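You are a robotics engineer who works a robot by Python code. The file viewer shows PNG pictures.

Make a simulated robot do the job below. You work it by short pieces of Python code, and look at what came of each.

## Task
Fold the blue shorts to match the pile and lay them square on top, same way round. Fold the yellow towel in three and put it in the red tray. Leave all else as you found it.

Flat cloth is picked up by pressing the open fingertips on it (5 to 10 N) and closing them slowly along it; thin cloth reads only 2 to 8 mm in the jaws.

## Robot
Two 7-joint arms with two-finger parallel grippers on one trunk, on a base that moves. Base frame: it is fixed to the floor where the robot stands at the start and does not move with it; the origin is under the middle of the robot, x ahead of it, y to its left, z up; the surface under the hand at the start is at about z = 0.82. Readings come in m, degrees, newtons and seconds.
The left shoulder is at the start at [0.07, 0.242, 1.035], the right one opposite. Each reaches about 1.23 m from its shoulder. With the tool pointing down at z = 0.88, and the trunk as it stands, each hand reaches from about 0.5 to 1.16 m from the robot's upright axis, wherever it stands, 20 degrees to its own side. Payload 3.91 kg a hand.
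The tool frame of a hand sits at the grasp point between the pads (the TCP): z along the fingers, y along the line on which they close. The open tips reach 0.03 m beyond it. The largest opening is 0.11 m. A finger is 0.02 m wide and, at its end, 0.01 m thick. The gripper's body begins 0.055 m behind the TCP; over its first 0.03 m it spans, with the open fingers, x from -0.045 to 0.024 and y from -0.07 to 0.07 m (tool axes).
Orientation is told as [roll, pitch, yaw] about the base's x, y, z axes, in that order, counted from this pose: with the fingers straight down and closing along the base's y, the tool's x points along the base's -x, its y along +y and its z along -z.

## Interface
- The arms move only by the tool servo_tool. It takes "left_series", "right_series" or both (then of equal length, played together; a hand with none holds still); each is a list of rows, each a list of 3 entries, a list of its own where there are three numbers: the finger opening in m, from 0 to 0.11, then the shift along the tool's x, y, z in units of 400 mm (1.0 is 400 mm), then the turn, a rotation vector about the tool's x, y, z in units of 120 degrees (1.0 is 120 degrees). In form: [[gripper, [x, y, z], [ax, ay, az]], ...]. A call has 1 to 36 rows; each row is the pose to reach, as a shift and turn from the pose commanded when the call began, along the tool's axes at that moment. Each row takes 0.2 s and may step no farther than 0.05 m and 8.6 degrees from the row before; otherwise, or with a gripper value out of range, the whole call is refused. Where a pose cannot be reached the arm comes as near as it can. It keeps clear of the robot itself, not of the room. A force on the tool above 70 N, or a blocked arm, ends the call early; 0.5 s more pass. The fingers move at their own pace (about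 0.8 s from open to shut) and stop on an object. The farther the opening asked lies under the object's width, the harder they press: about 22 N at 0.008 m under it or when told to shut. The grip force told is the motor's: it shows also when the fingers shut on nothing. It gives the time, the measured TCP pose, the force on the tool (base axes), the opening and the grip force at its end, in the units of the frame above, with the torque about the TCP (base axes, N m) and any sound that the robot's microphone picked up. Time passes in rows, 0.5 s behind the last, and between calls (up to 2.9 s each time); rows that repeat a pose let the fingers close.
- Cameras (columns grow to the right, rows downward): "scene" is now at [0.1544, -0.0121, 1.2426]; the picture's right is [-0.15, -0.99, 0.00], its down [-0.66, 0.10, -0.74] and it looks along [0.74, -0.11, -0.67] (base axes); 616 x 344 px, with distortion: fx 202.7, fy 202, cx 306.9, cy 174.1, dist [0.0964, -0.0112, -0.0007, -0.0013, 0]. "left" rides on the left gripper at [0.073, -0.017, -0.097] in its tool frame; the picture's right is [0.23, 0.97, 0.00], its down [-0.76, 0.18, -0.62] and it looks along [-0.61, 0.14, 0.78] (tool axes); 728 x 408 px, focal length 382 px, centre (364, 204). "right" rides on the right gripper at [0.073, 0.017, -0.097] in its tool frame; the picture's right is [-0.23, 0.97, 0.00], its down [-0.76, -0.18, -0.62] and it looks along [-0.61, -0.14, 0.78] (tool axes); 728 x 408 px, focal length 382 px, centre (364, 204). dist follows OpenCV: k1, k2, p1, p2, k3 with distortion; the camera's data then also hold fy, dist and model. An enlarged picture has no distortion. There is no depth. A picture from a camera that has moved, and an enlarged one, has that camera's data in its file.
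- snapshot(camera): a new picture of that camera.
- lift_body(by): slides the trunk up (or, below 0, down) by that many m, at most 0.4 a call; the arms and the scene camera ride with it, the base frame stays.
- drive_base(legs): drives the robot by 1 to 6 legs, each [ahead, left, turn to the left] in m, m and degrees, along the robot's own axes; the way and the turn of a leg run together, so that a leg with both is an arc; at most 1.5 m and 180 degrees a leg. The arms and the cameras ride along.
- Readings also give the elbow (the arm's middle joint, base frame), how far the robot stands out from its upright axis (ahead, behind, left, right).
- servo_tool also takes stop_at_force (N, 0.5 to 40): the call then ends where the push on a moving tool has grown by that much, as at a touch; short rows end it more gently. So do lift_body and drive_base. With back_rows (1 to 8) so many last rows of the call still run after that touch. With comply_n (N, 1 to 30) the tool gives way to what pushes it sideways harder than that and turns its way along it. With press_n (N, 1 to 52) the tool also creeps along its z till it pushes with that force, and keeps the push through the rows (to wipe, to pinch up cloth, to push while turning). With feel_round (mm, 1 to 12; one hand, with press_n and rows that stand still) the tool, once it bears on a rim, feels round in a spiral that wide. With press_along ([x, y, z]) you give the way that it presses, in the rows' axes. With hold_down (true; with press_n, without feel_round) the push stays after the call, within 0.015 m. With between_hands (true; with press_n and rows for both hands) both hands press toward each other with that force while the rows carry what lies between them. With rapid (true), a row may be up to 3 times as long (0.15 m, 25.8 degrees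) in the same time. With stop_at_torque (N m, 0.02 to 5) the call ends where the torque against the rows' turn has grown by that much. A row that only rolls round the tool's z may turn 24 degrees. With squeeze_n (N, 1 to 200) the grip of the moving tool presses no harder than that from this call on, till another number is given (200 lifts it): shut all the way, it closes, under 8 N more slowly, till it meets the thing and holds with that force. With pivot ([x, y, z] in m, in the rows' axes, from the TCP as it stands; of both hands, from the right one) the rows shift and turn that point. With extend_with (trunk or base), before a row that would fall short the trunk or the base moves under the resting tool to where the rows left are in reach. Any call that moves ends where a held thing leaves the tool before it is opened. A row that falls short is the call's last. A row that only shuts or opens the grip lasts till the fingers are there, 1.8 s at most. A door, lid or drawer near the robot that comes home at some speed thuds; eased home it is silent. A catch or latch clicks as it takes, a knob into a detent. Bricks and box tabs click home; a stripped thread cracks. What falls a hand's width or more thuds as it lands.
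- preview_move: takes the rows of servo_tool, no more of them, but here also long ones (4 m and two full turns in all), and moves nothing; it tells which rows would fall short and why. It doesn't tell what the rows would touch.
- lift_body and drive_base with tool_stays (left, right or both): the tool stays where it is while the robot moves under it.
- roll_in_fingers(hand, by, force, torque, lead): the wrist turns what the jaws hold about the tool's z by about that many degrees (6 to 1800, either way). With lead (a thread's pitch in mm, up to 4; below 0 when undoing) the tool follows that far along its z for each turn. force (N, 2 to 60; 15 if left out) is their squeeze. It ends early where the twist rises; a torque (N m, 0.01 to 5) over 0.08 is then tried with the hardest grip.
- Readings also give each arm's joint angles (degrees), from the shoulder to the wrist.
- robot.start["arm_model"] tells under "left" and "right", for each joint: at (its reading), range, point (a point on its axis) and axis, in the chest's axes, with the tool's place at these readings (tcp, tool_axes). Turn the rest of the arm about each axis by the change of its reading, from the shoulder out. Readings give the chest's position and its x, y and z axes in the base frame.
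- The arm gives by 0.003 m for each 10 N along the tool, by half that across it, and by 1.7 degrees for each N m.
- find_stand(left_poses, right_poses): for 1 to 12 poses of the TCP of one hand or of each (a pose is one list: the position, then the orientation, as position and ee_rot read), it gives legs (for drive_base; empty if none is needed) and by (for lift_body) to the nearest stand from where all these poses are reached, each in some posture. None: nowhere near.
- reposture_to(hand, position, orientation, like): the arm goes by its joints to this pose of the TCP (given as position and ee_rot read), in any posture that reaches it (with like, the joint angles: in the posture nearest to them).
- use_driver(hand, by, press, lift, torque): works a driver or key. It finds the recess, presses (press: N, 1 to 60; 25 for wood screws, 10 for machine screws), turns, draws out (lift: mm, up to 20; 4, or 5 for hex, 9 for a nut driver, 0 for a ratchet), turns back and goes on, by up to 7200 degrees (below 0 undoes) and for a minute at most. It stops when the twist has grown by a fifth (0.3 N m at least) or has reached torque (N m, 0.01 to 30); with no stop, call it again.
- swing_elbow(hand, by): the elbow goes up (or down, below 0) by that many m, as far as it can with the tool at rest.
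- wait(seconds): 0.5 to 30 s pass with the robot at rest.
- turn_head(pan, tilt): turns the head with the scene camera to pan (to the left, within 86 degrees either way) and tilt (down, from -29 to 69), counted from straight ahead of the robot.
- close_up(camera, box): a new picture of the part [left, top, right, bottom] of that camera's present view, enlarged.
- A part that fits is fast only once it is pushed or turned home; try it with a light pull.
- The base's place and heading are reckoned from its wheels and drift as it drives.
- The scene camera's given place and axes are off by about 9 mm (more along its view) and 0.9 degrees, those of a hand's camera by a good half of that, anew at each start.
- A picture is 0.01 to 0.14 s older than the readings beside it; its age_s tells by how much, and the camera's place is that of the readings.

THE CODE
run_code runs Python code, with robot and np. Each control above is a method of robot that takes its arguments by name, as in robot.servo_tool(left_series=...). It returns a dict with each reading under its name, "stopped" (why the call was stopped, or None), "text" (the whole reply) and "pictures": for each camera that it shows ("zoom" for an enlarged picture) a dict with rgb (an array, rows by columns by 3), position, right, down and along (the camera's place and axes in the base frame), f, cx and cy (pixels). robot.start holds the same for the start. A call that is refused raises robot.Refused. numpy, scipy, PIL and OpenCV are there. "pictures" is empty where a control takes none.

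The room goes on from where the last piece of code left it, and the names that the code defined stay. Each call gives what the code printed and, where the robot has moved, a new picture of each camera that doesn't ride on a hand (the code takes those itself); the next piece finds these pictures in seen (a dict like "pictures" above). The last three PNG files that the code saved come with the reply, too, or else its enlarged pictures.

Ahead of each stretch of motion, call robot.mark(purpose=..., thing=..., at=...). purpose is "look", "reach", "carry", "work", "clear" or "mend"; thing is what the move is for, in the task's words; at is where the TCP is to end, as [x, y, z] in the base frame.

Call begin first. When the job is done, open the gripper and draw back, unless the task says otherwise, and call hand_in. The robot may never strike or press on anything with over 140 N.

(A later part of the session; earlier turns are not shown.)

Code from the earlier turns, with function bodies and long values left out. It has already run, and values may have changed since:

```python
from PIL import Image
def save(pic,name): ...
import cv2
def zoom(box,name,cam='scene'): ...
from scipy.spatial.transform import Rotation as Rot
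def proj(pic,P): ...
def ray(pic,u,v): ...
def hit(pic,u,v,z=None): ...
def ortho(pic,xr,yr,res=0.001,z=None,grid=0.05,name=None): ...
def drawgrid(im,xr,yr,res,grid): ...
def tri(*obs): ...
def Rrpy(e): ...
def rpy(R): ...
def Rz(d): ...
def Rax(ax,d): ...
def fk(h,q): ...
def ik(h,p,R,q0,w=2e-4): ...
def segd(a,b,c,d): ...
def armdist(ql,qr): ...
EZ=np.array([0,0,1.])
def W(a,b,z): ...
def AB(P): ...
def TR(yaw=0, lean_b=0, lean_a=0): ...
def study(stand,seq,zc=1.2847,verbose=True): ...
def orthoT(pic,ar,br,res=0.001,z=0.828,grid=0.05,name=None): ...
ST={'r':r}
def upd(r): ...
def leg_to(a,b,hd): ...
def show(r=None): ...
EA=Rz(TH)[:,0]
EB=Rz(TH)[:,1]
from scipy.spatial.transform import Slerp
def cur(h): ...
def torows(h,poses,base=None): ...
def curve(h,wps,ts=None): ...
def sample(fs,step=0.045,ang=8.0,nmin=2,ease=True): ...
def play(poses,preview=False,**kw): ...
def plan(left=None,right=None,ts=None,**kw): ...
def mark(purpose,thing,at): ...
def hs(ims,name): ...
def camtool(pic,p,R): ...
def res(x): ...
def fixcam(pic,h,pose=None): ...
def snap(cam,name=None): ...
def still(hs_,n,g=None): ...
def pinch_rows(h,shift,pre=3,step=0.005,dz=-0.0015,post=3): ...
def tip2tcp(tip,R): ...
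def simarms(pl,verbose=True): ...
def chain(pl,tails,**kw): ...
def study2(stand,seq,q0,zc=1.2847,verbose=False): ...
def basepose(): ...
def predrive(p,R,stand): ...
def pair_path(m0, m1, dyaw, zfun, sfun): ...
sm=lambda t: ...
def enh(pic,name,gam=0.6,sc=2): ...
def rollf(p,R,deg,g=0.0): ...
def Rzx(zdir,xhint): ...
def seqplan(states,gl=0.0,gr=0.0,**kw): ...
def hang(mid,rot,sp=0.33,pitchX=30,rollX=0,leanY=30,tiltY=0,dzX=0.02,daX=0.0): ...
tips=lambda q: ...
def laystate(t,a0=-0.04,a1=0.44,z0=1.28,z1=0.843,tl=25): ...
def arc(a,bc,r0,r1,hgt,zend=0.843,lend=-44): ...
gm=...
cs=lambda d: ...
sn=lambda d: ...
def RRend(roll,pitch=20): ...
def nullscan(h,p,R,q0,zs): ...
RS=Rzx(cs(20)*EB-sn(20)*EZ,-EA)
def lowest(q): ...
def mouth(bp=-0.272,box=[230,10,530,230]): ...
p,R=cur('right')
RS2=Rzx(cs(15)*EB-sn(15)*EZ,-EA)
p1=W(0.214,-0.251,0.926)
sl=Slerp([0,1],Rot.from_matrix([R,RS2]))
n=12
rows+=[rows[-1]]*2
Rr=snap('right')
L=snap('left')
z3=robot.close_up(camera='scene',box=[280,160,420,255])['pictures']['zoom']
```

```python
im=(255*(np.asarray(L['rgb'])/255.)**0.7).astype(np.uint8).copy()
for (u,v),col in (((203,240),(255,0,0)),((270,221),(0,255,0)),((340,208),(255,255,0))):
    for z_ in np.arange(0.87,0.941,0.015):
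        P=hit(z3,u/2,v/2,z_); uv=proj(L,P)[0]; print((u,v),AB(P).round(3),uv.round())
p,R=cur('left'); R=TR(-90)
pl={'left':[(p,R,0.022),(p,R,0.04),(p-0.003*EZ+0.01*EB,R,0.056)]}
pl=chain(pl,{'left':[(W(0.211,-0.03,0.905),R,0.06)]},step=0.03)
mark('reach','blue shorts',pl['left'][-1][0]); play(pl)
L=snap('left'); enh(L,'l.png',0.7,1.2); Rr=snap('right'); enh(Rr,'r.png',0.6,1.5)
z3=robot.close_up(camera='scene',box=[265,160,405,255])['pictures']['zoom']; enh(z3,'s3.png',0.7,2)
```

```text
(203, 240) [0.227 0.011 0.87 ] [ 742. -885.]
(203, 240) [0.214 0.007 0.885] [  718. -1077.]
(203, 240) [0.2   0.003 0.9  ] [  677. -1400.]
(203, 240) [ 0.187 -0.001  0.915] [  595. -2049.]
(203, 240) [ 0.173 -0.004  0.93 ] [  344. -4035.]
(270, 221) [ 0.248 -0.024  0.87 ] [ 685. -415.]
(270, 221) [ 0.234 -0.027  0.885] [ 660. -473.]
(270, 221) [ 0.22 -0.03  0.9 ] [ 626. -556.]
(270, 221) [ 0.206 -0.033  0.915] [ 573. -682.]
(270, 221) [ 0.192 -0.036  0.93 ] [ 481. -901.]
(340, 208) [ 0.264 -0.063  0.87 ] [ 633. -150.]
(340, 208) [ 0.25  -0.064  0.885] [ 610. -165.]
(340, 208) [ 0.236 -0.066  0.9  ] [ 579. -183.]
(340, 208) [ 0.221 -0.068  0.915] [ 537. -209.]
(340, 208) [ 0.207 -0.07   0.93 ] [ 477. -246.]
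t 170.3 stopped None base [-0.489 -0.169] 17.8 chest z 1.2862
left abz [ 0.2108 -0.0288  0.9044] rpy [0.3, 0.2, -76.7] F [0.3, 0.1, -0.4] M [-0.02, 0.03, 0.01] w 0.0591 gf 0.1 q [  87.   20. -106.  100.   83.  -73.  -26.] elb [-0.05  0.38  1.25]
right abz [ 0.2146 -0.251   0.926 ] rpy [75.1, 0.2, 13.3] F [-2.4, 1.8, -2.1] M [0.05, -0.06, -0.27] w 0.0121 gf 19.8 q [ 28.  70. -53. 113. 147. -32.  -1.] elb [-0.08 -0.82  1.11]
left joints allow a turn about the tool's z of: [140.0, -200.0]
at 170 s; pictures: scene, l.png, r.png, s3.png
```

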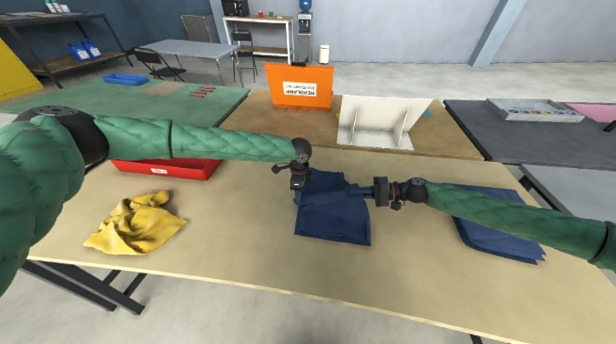

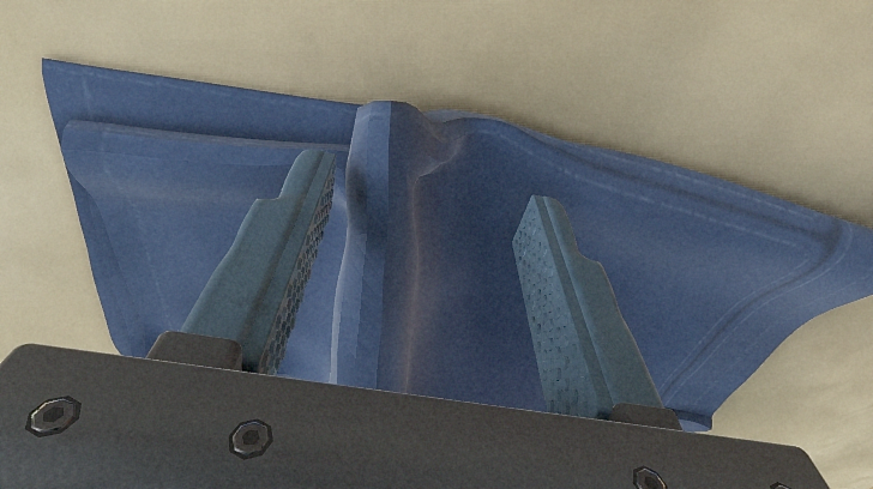

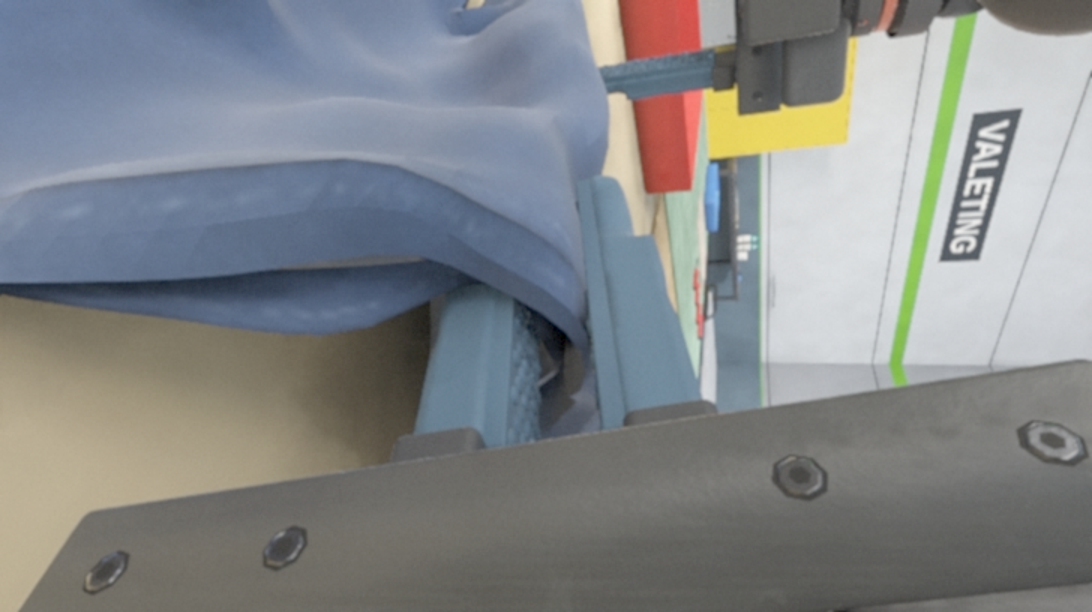

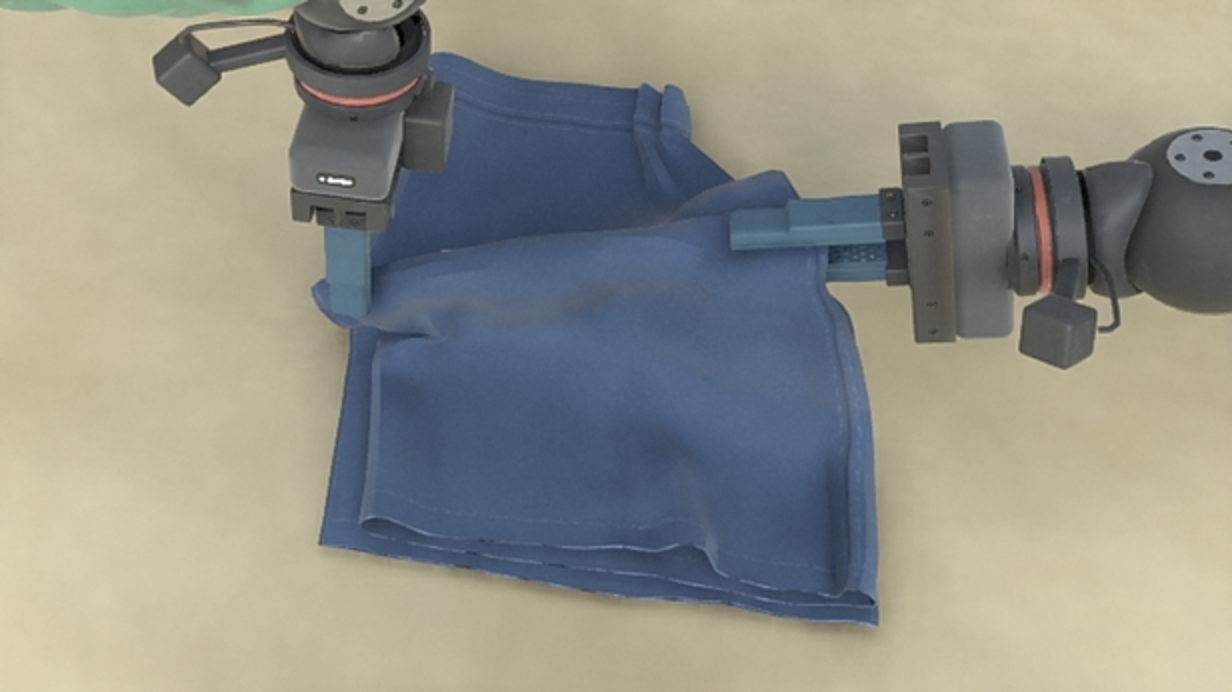

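```python
P,e=tri((L,378/1.2,103/1.2),(z3,313/2,288/2)); print(AB(P).round(3),e)
for z_ in (0.86,0.87,0.88,0.89): print(z_,AB(hit(L,372/1.2,200/1.2,z_)).round(3),AB(hit(L,360/1.2,330/1.2,z_)).round(3))
```

```text
[0.19  0.    0.874] [0.0009 0.0009]
0.86 [ 0.193 -0.041  0.86 ] [ 0.198 -0.11   0.86 ]
0.87 [ 0.193 -0.035  0.87 ] [ 0.198 -0.099  0.87 ]
0.88 [ 0.193 -0.028  0.88 ] [ 0.197 -0.087  0.88 ]
0.89 [ 0.194 -0.022  0.89 ] [ 0.197 -0.076  0.89 ]
at 170 s; pictures: none, as the robot has not moved
```

```python
R=TR(-90); p1=W(0.202,-0.031,0.870)
rows=plan(left=[(p1,R,0.06)],step=0.02)['left']+[(p1,R,g_) for g_ in (0.048,0.036,0.024,0.012,0,0,0)]
mark('work','blue shorts',p1); play({'left':rows})
L=snap('left'); enh(L,'l.png',0.7,1.2)
z3=robot.close_up(camera='scene',box=[265,160,405,255])['pictures']['zoom']; enh(z3,'s3.png',0.7,2)
```

```text
t 173.9 stopped None base [-0.489 -0.169] 17.8 chest z 1.2862
left abz [ 0.2022 -0.0307  0.8698] rpy [-0.1, 0.2, -76.8] F [0.2, 0.2, -0.2] M [-0.03, 0.0, 0.0] w 0.0084 gf 15.7 q [  84.   20. -107.   99.   81.  -72.  -26.] elb [-0.05  0.38  1.23]
right abz [ 0.2145 -0.2509  0.926 ] rpy [75.1, 0.2, 13.3] F [-2.3, 1.7, -1.9] M [0.05, -0.05, -0.25] w 0.0121 gf 18.9 q [ 28.  70. -53. 114. 147. -32.  -1.] elb [-0.08 -0.82  1.11]
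left joints allow a turn about the tool's z of: [140.0, -200.0]
at 174 s; pictures: scene, l.png, s3.png
```

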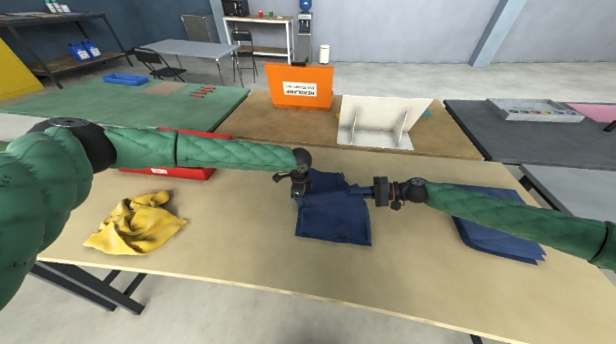

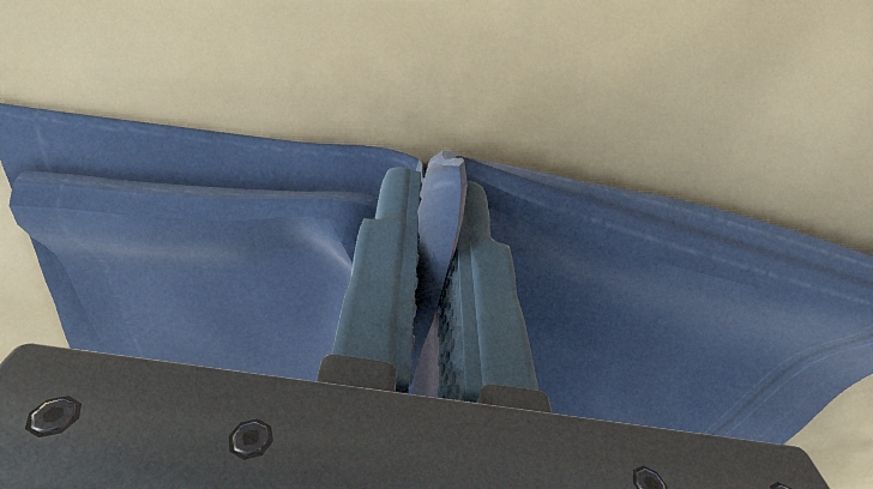

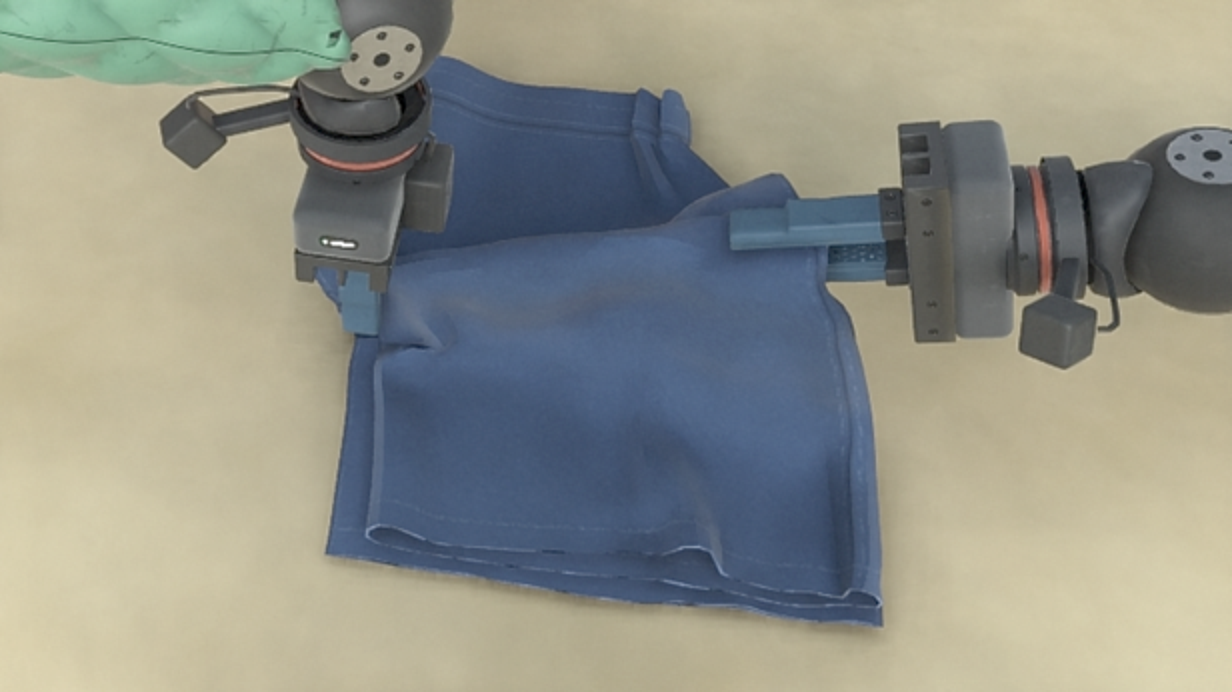

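```python
RS3=Rzx(cs(20)*EB-sn(20)*EZ,-EA)
def grip2(mid,rot,leanL=0,rollR=0,pitchR=20,sp=0.188):
    # mid: middle of the ridge line; returns left and right TCP poses. rot=0: ridge along b, rot=-90: along a
    D=Rz(rot); e=D@EB
    RL=Rax(EA,-leanL)@D@TR(-90)
    Rr0=D@Rzx(cs(pitchR)*EB-sn(pitchR)*EZ,-EA); RR=Rax(Rr0[:,2],-rollR)@Rr0
    return (mid+e*sp/2+0.008*RL[:,2],RL),(tip2tcp(mid-e*sp/2-0.006*EZ,RR),RR)
pl=seqplan([grip2(W(0.209,-0.127,1.0),0),grip2(W(0.215,-0.125,1.17),0)],step=0.03)
print(np.round([np.linalg.norm(l[0]-0.008*l[1][:,2]-tips(r_)) for l,r_ in zip(pl['left'],pl['right'])],3))
r=play(pl,preview=True)
if 'every row' in r['text']:
    mark('carry','blue shorts',pl['left'][-1][0]); play(pl)
    L=snap('left'); enh(L,'l.png',0.6,1.2); Rr=snap('right'); enh(Rr,'r.png',0.7,1.2)
    z3=robot.close_up(camera='scene',box=[250,95,420,225])['pictures']['zoom']; enh(z3,'s3.png',0.7,2)
```

```text
[0.193 0.19  0.189 0.188 0.188 0.188 0.188 0.188 0.188 0.188 0.188 0.188]
every row is in reach
t 176.8 stopped None base [-0.489 -0.169] 17.8 chest z 1.2865
left abz [ 0.2152 -0.0305  1.1622] rpy [-0.1, -0.2, -76.4] F [0.1, 0.0, -1.7] M [0.0, 0.02, 0.0] w 0.0083 gf 15.3 q [101.  22. -95. 102.  99. -86. -28.] elb [-0.06  0.39  1.38]
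right abz [ 0.2141 -0.2481  1.1741] rpy [70.3, -0.2, 13.3] F [-2.4, 0.8, -2.3] M [0.09, -0.07, -0.27] w 0.0121 gf 19.8 q [ 52.  78. -53. 124. 133. -36.  36.] elb [-0.07 -0.84  1.22]
left joints allow a turn about the tool's z of: [140.0, -230.0]
right joints allow a turn about the tool's z of: [140.0, -220.0]
at 178 s; pictures: scene, l.png, r.png, s3.png
```

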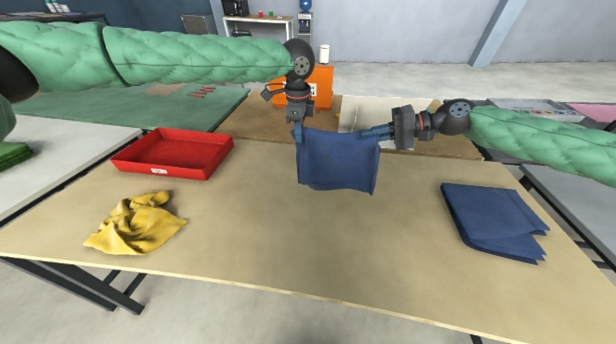

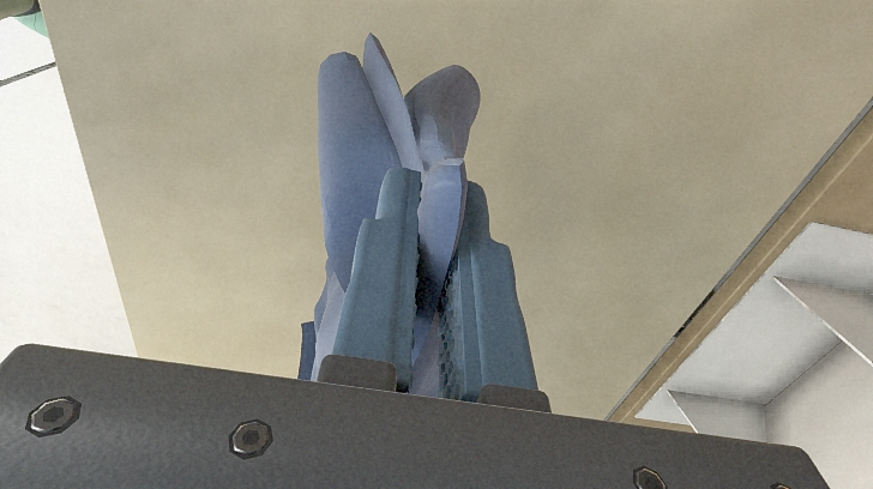

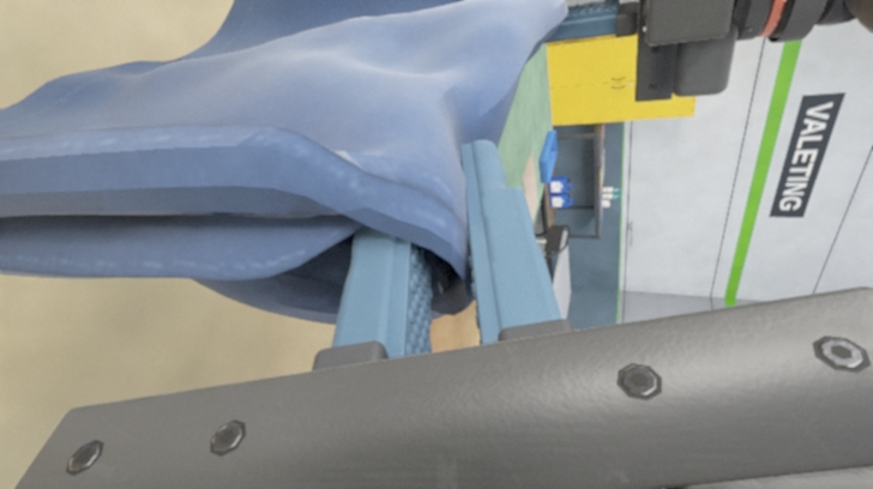

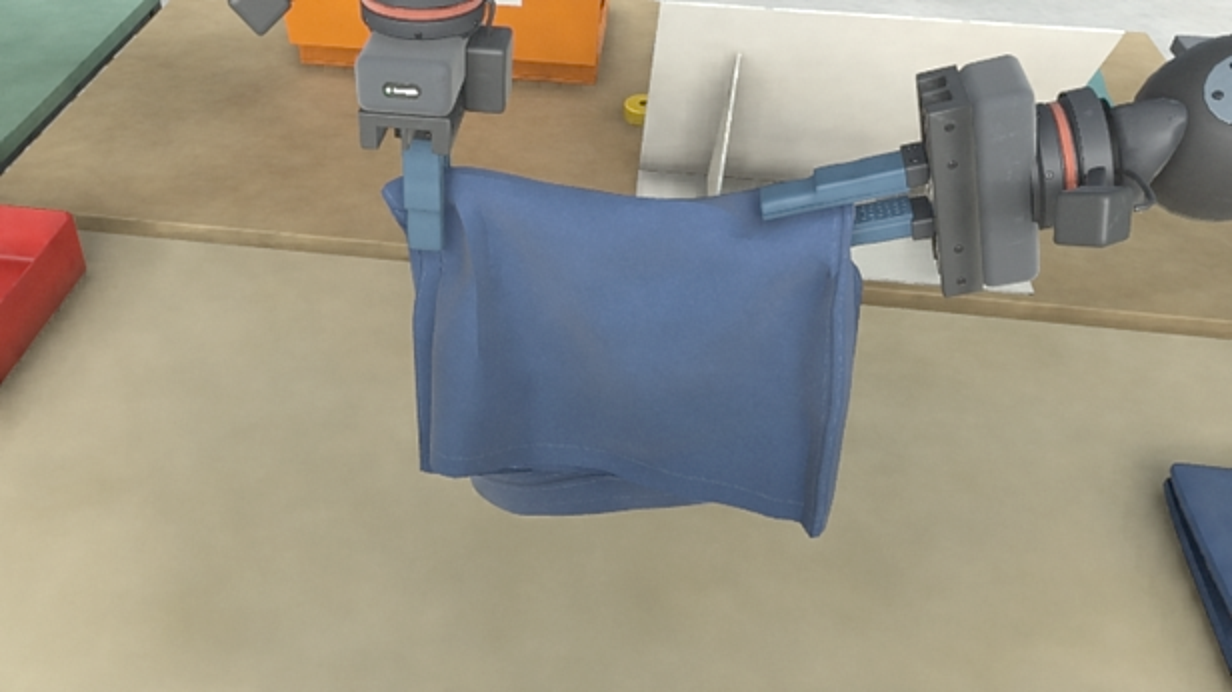

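```python
stand=(-0.49,-0.44,-24)
mark('carry','blue shorts',W(0.13,-0.80,1.162))
r=upd(robot.drive_base(legs=[leg_to(*stand)])); show()
z3=robot.close_up(camera='scene',box=[200,95,420,260])['pictures']['zoom']; enh(z3,'s3.png',0.7,2)
```

```text
t 180.8 stopped None base [-0.49  -0.441] -25.4 chest z 1.2859
left abz [ 0.1175 -0.8226  1.1618] rpy [-0.1, -0.1, -119.4] F [0.0, 0.3, -1.8] M [-0.06, 0.0, 0.06] w 0.0083 gf 15.2 q [101.  22. -95. 102.  99. -86. -28.] elb [ 0.21 -0.32  1.38]
right abz [-0.0323 -0.9809  1.1732] rpy [70.3, -0.1, -29.9] F [-0.9, 2.3, -1.8] M [-0.06, -0.08, -0.25] w 0.0074 gf 17.1 q [ 52.  78. -53. 124. 133. -36.  36.] elb [-0.65 -1.22  1.22]
at 181 s; pictures: scene, s3.png
```

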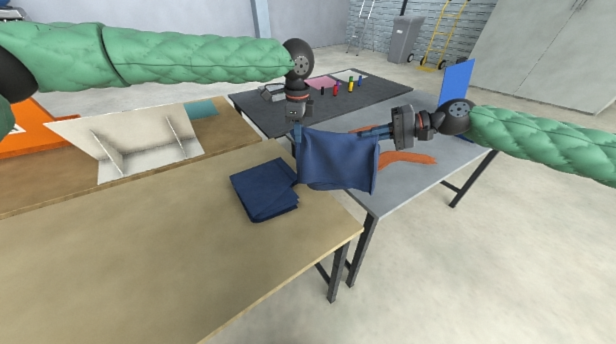

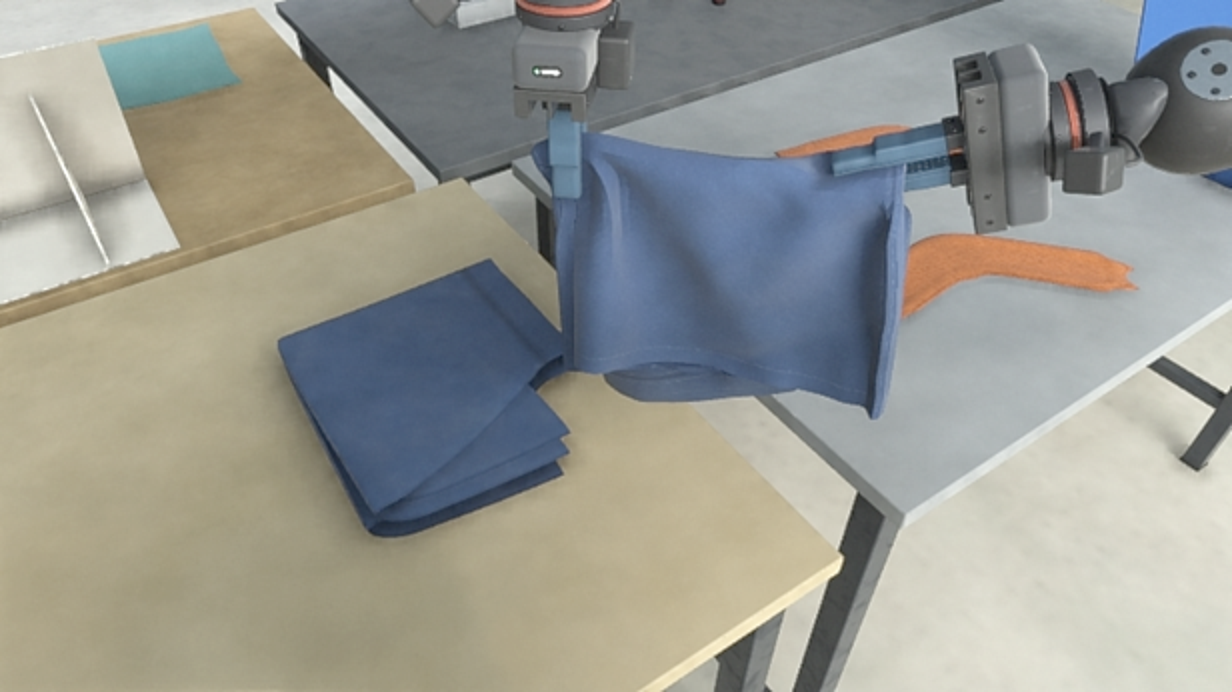

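```python
zp4=robot.close_up(camera='scene',box=[215,150,335,230])['pictures']['zoom']; enh(zp4,'pile4.png',0.7,2)
Rr=snap('right'); enh(Rr,'r.png',0.7,1.2)
Image.fromarray(gm(orthoT(zp4,(0.04,0.48),(-0.96,-0.54),res=0.0005,z=0.852,grid=0.02))).save('a.png')
```

```text
at 183 s; pictures: pile4.png, r.png, a.png
```

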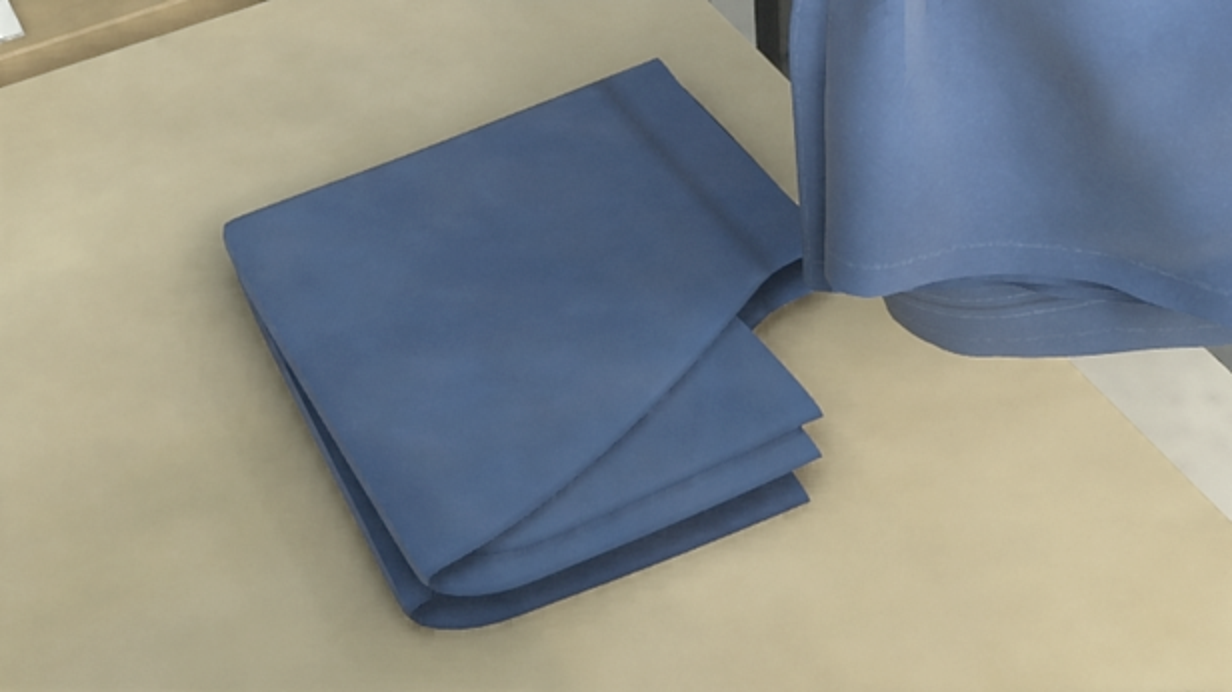

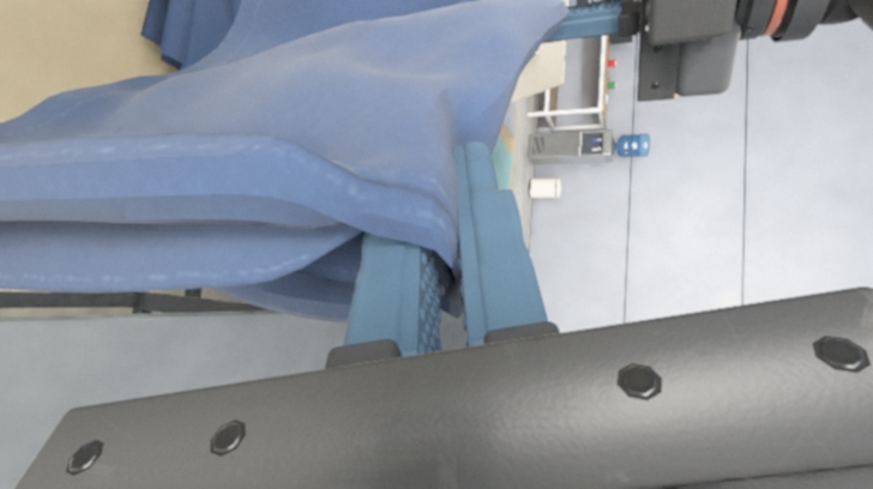

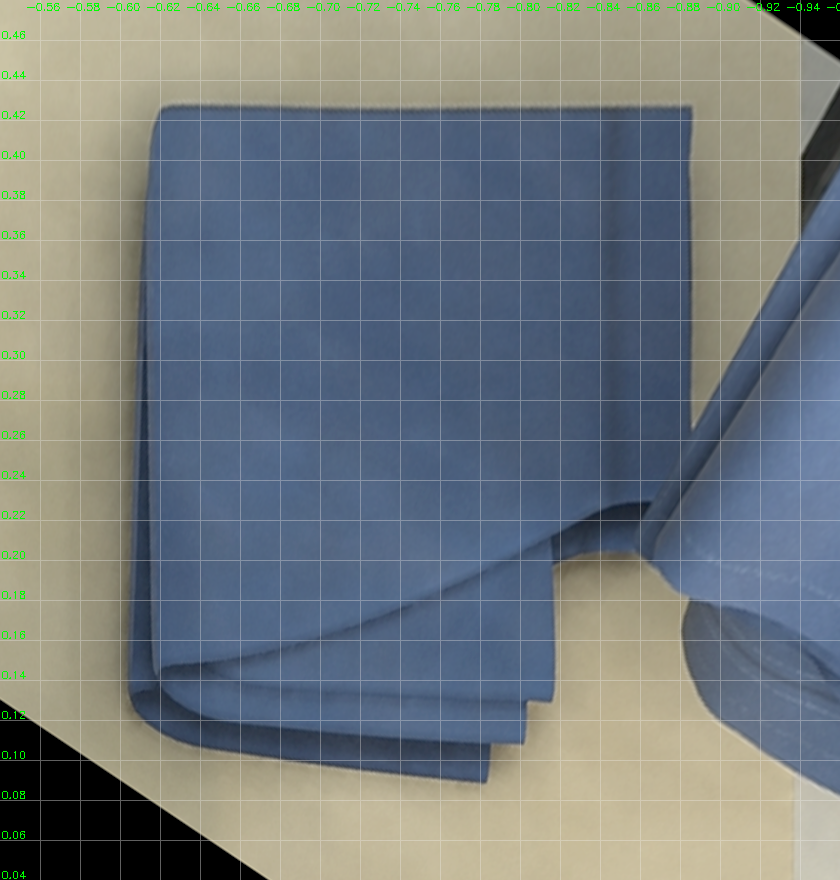

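```python
G1=grip2(W(0.292,-0.875,1.165),-90,sp=0.194)
pl=seqplan([grip2(W(0.17,-0.885,1.175),-66,sp=0.191),G1],step=0.025,ang=5)
print(np.round([np.linalg.norm(l[0]-0.008*l[1][:,2]-tips(r_)) for l,r_ in zip(pl['left'],pl['right'])],3)); simarms(pl)
r=play(pl,preview=True)
if 'every row' in r['text']:
    mark('carry','blue shorts',pl['left'][-1][0]); play(pl)
    L=snap('left'); enh(L,'l.png',0.6,1.2); Rr=snap('right'); enh(Rr,'r.png',0.7,1.2)
    z3=robot.close_up(camera='scene',box=[190,85,370,235])['pictures']['zoom']; enh(z3,'s3.png',0.7,2.2)
```

```text
[0.19  0.19  0.19  0.191 0.191 0.191 0.191 0.191 0.192 0.192 0.193 0.194
 0.194]
err 0.0 dist [0.22 0.22 0.22 0.22 0.22 0.22 0.22 0.22 0.22 0.22 0.22 0.22 0.22] [  96.   13.  -94.   59.   97.  -90. -109.] [ 54.  45. -54. 124.  25. -59. 138.]
every row is in reach
t 186.9 stopped None base [-0.49  -0.441] -25.4 chest z 1.2872
left abz [ 0.3898 -0.8741  1.1555] rpy [0.1, -0.1, -166.5] F [-0.3, -0.2, -1.6] M [0.01, 0.0, 0.06] w 0.008 gf 14.7 q [  96.   14.  -94.   61.   96.  -90. -107.] elb [ 0.2  -0.4   1.34]
right abz [ 0.1678 -0.8731  1.1677] rpy [70.1, 0.2, -76.2] F [1.0, 1.2, -3.3] M [-0.03, -0.25, -0.11] w 0.0072 gf 16.4 q [ 57.  47. -58. 126.  25. -58. 142.] elb [-0.39 -1.18  1.09]
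left joints allow a turn about the tool's z of: [60.0, -280.0]
right joints allow a turn about the tool's z of: [100.0, -360.0]
at 188 s; pictures: scene, l.png, r.png, s3.png
```

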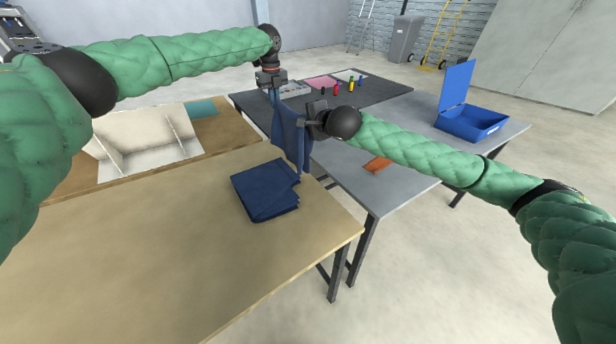

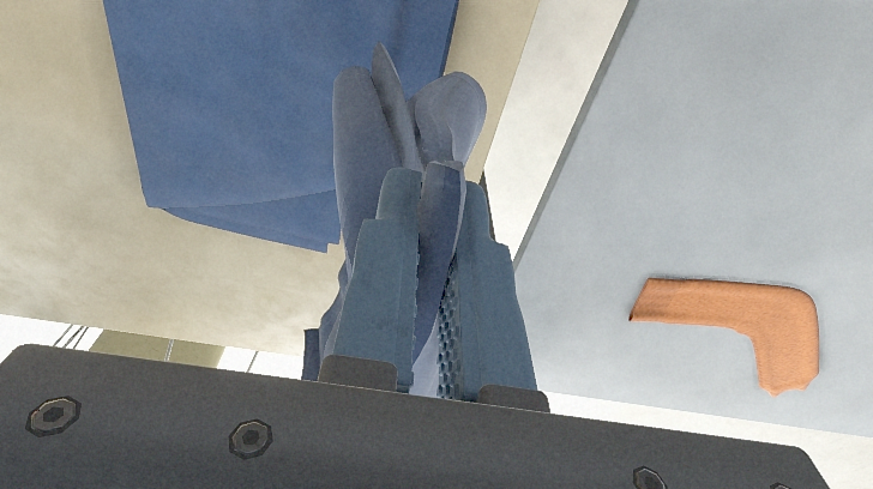

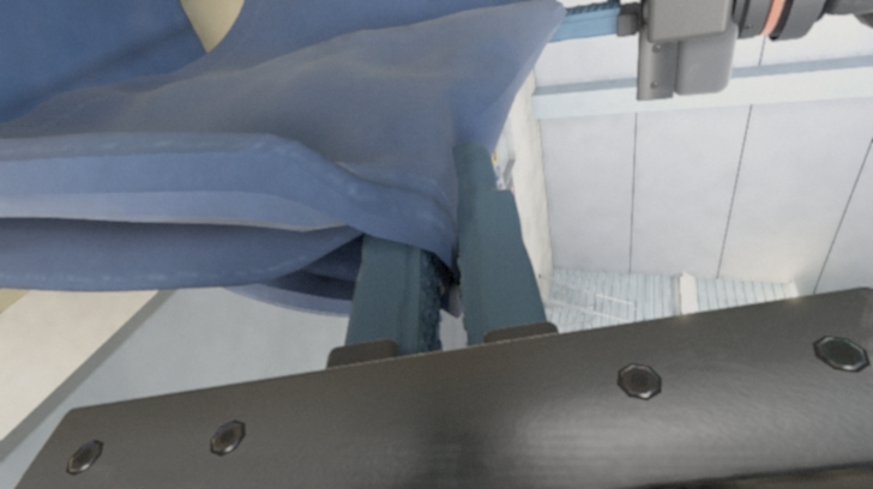

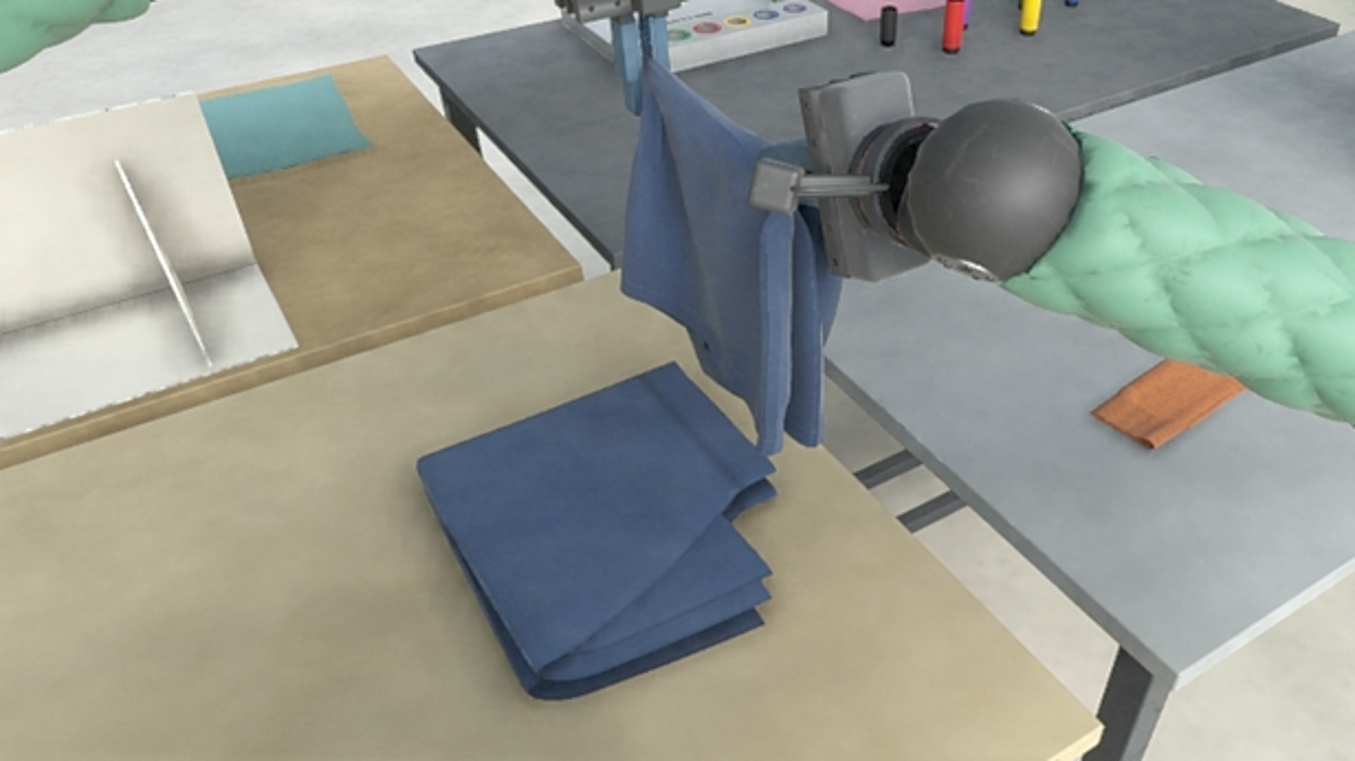

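```python
print('near-left',AB(tri((L,148/1.2,206/1.2),(z3,540/2.2,669/2.2))[0]).round(3),AB(hit(L,148/1.2,206/1.2,0.852)).round(3),AB(hit(z3,540/2.2,669/2.2,0.852)).round(3))
print('hem2',AB(tri((L,327/1.2,251/1.2),(z3,771/2.2,597/2.2))[0]).round(3),AB(hit(L,327/1.2,251/1.2,0.845)).round(3),AB(hit(z3,771/2.2,597/2.2,0.845)).round(3))
print('fold edge',AB(hit(L,104/1.2,2/1.2,0.85)).round(3),'waist edge',AB(hit(L,459/1.2,2/1.2,0.85)).round(3))
Image.fromarray(gm(orthoT(L,(0.04,0.48),(-0.96,-0.54),res=0.0007,z=0.852,grid=0.02))).save('a.png')
```

```text
near-left [ 0.145 -0.625  0.851] [ 0.145 -0.629  0.852] [ 0.146 -0.621  0.852]
hem2 [ 0.118 -0.81   0.839] [ 0.121 -0.813  0.845] [ 0.114 -0.805  0.845]
fold edge [ 0.337 -0.623  0.85 ] waist edge [ 0.401 -0.892  0.85 ]
at 188 s; pictures: a.png
```

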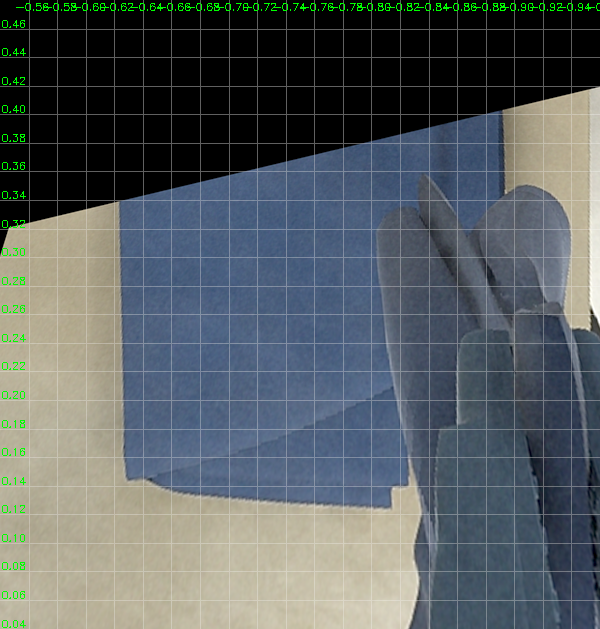

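```python
zl=fixcam(robot.close_up(camera='left',box=[220,0,460,260])['pictures']['zoom'],'left'); enh(zl,'zl.png',0.55,1.8)
z4=robot.close_up(camera='scene',box=[255,85,335,185])['pictures']['zoom']; enh(z4,'s4.png',0.6,2.2)
for z_ in (0.88,0.9,0.95,1.0): print(z_,AB(hit(L,462/1.2,72/1.2,z_)).round(3),AB(hit(L,380/1.2,45/1.2,z_)).round(3),AB(hit(L,350/1.2,68/1.2,z_)).round(3))
print(AB(L['position']))
```

```text
0.88 [ 0.359 -0.905  0.88 ] [ 0.364 -0.839  0.88 ] [ 0.342 -0.819  0.88 ]
0.9 [ 0.365 -0.902  0.9  ] [ 0.37 -0.84  0.9 ] [ 0.349 -0.821  0.9  ]
0.95 [ 0.38  -0.896  0.95 ] [ 0.384 -0.842  0.95 ] [ 0.366 -0.826  0.95 ]
1.0 [ 0.395 -0.889  1.   ] [ 0.398 -0.845  1.   ] [ 0.383 -0.831  1.   ]
[ 0.46824444 -0.85804389  1.24789748]
at 188 s; pictures: zl.png, s4.png
```

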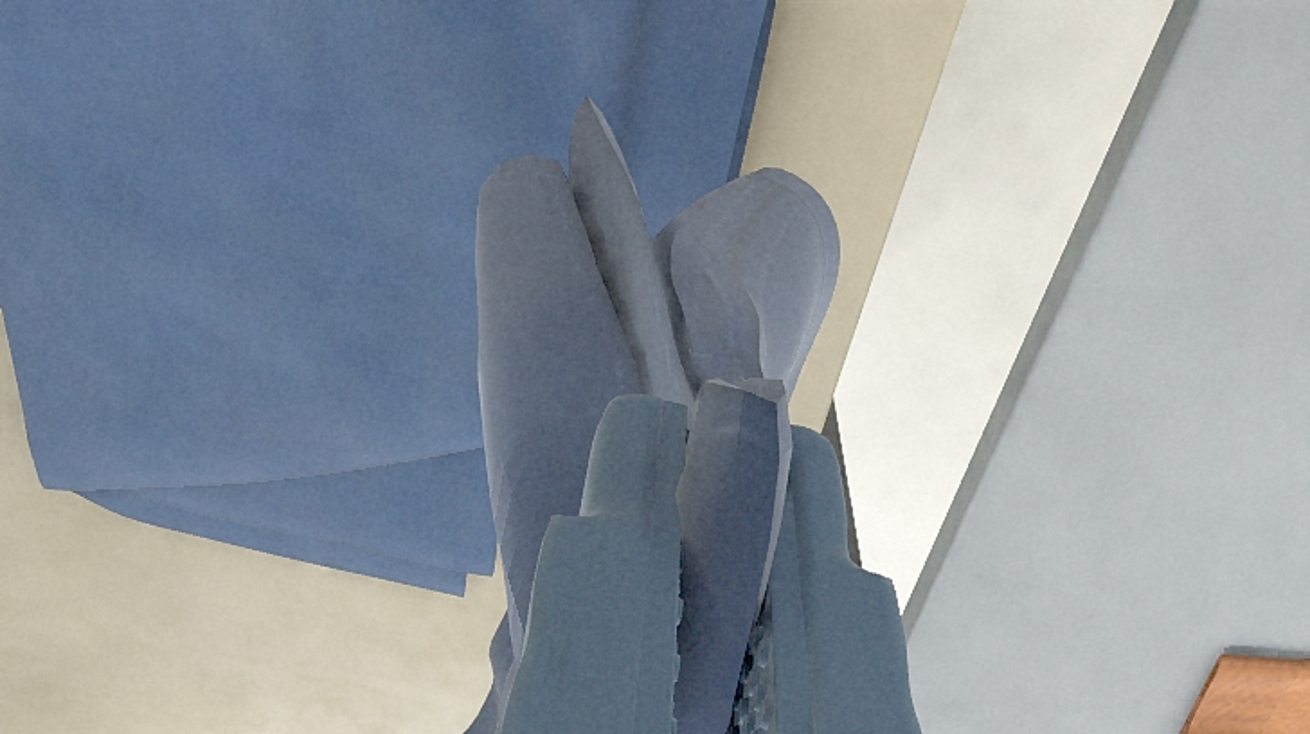

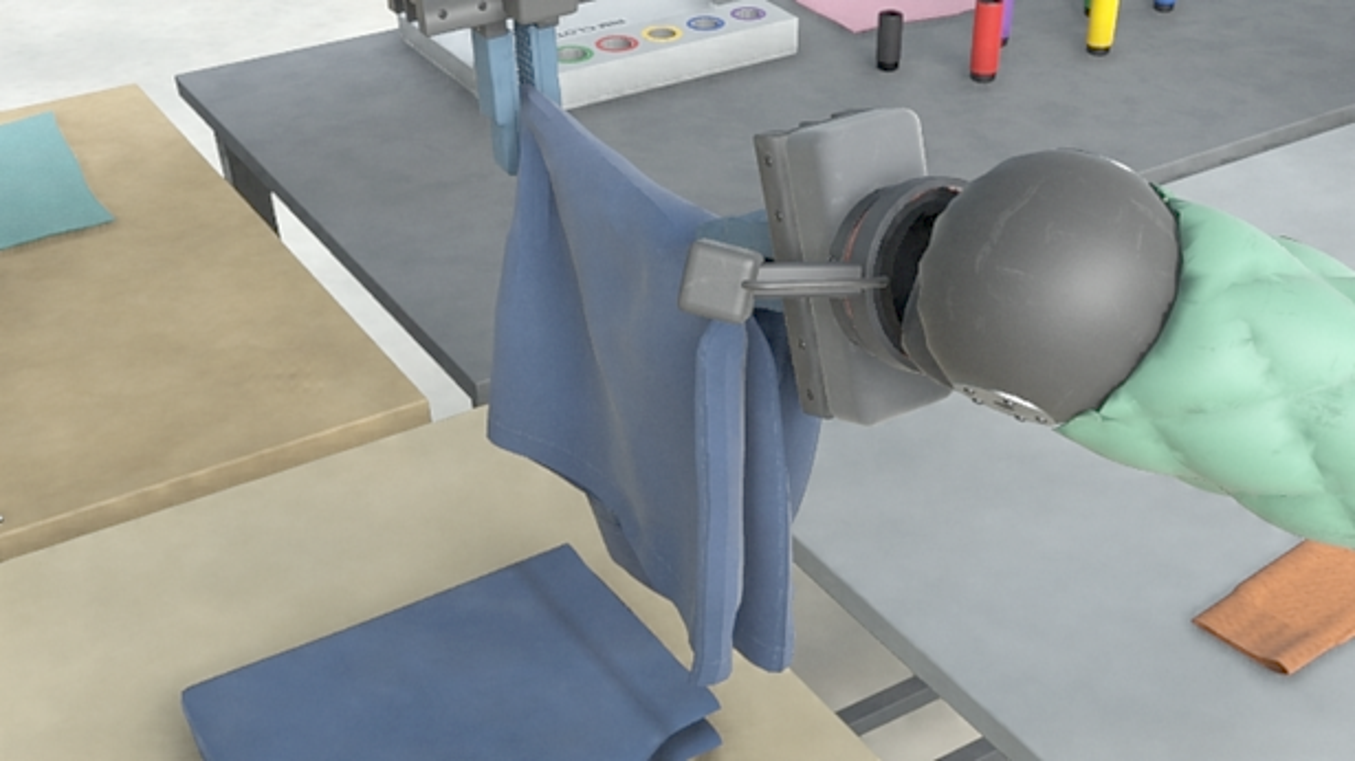

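```python
def layp(t):
    da=0.022*(1-sm(t/0.85)); bulge=0.025*np.sin(np.pi*t)
    RL=TR(-180,55*t); apexL=W(0.393+da,-0.865+(-0.627+0.865)*t,1.128+(0.894-1.128)*t+bulge)
    R0=Rzx(cs(20)*EA-sn(20)*EZ,EB); RR=Rax(R0[:,2],-35*t)@R0
    tipR=W(0.198+da,-0.865+(-0.640+0.865)*t,1.122+(0.874-1.122)*t+bulge)
    return (apexL+0.008*RL[:,2],RL),(tip2tcp(tipR,RR),RR)
full=seqplan([layp(t) for t in np.linspace(0,1,9)],step=0.022,ang=5)
simarms(full); r=play(full,preview=True)
def elbows(pl,h):
    r=ST['r']; C=np.array(r['chest position']); A=np.array(r['chest axes']).T; q=np.array(r[h+'_joint angles'],float); o=[]
    for p,R,g_ in pl[h]:
        q,e=ik(h,A.T@(p-C),A.T@R,q); o.append(AB(A@fk(h,q)[2][3]+C))
    return np.round(o,2)
print(elbows(full,'right')[::4], lowest(full['right'][-1]), lowest(full['left'][-1]))
if 'every row' in r['text']:
    pl=seqplan([layp(t) for t in np.linspace(0,0.55,6)],step=0.02,ang=5)
    mark('carry','blue shorts',full['left'][-1][0]); play(pl)
    L=snap('left'); enh(L,'l.png',0.6,1.2); Rr=snap('right'); enh(Rr,'r.png',0.7,1.2)
    z3=robot.close_up(camera='scene',box=[190,115,350,235])['pictures']['zoom']; enh(z3,'s3.png',0.7,2.2)
```

```text
err 0.0 dist [0.22 0.22 0.22 0.22 0.22 0.22 0.22 0.22 0.22 0.22 0.22 0.22 0.22 0.22
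 0.22 0.22 0.22 0.22 0.22] [  58.   49.  -75.   88.  110.  -35. -140.] [ 46.  28. -82. 115. -16. -61. 129.]
every row is in reach
[[-0.38 -1.18  1.08]
 [-0.35 -1.15  1.05]
 [-0.33 -1.12  1.02]
 [-0.32 -1.09  0.98]
 [-0.3  -1.06  0.95]] [ 0.09380628 -0.6604907   0.83625348] [ 0.417      -0.5483495   0.86361745]
t 191.2 stopped None base [-0.49  -0.441] -25.4 chest z 1.2854
left abz [ 0.3986 -0.7378  1.0188] rpy [30.2, -0.1, -166.6] F [1.0, 0.2, -0.8] M [0.02, 0.13, -0.06] w 0.0079 gf 14.8 q [  82.   38.  -87.   86.   93.  -58. -110.] elb [ 0.21 -0.17  1.22]
right abz [ 0.1761 -0.7422  1.0216] rpy [68.7, -18.3, -70.0] F [1.1, 1.4, -2.3] M [0.0, -0.19, -0.14] w 0.0072 gf 15.7 q [ 52.  37. -71. 124.   1. -62. 135.] elb [-0.33 -1.11  1.01]
left joints allow a turn about the tool's z of: [60.0, -280.0]
right joints allow a turn about the tool's z of: [100.0, -360.0]
at 192 s; pictures: scene, l.png, r.png, s3.png
```

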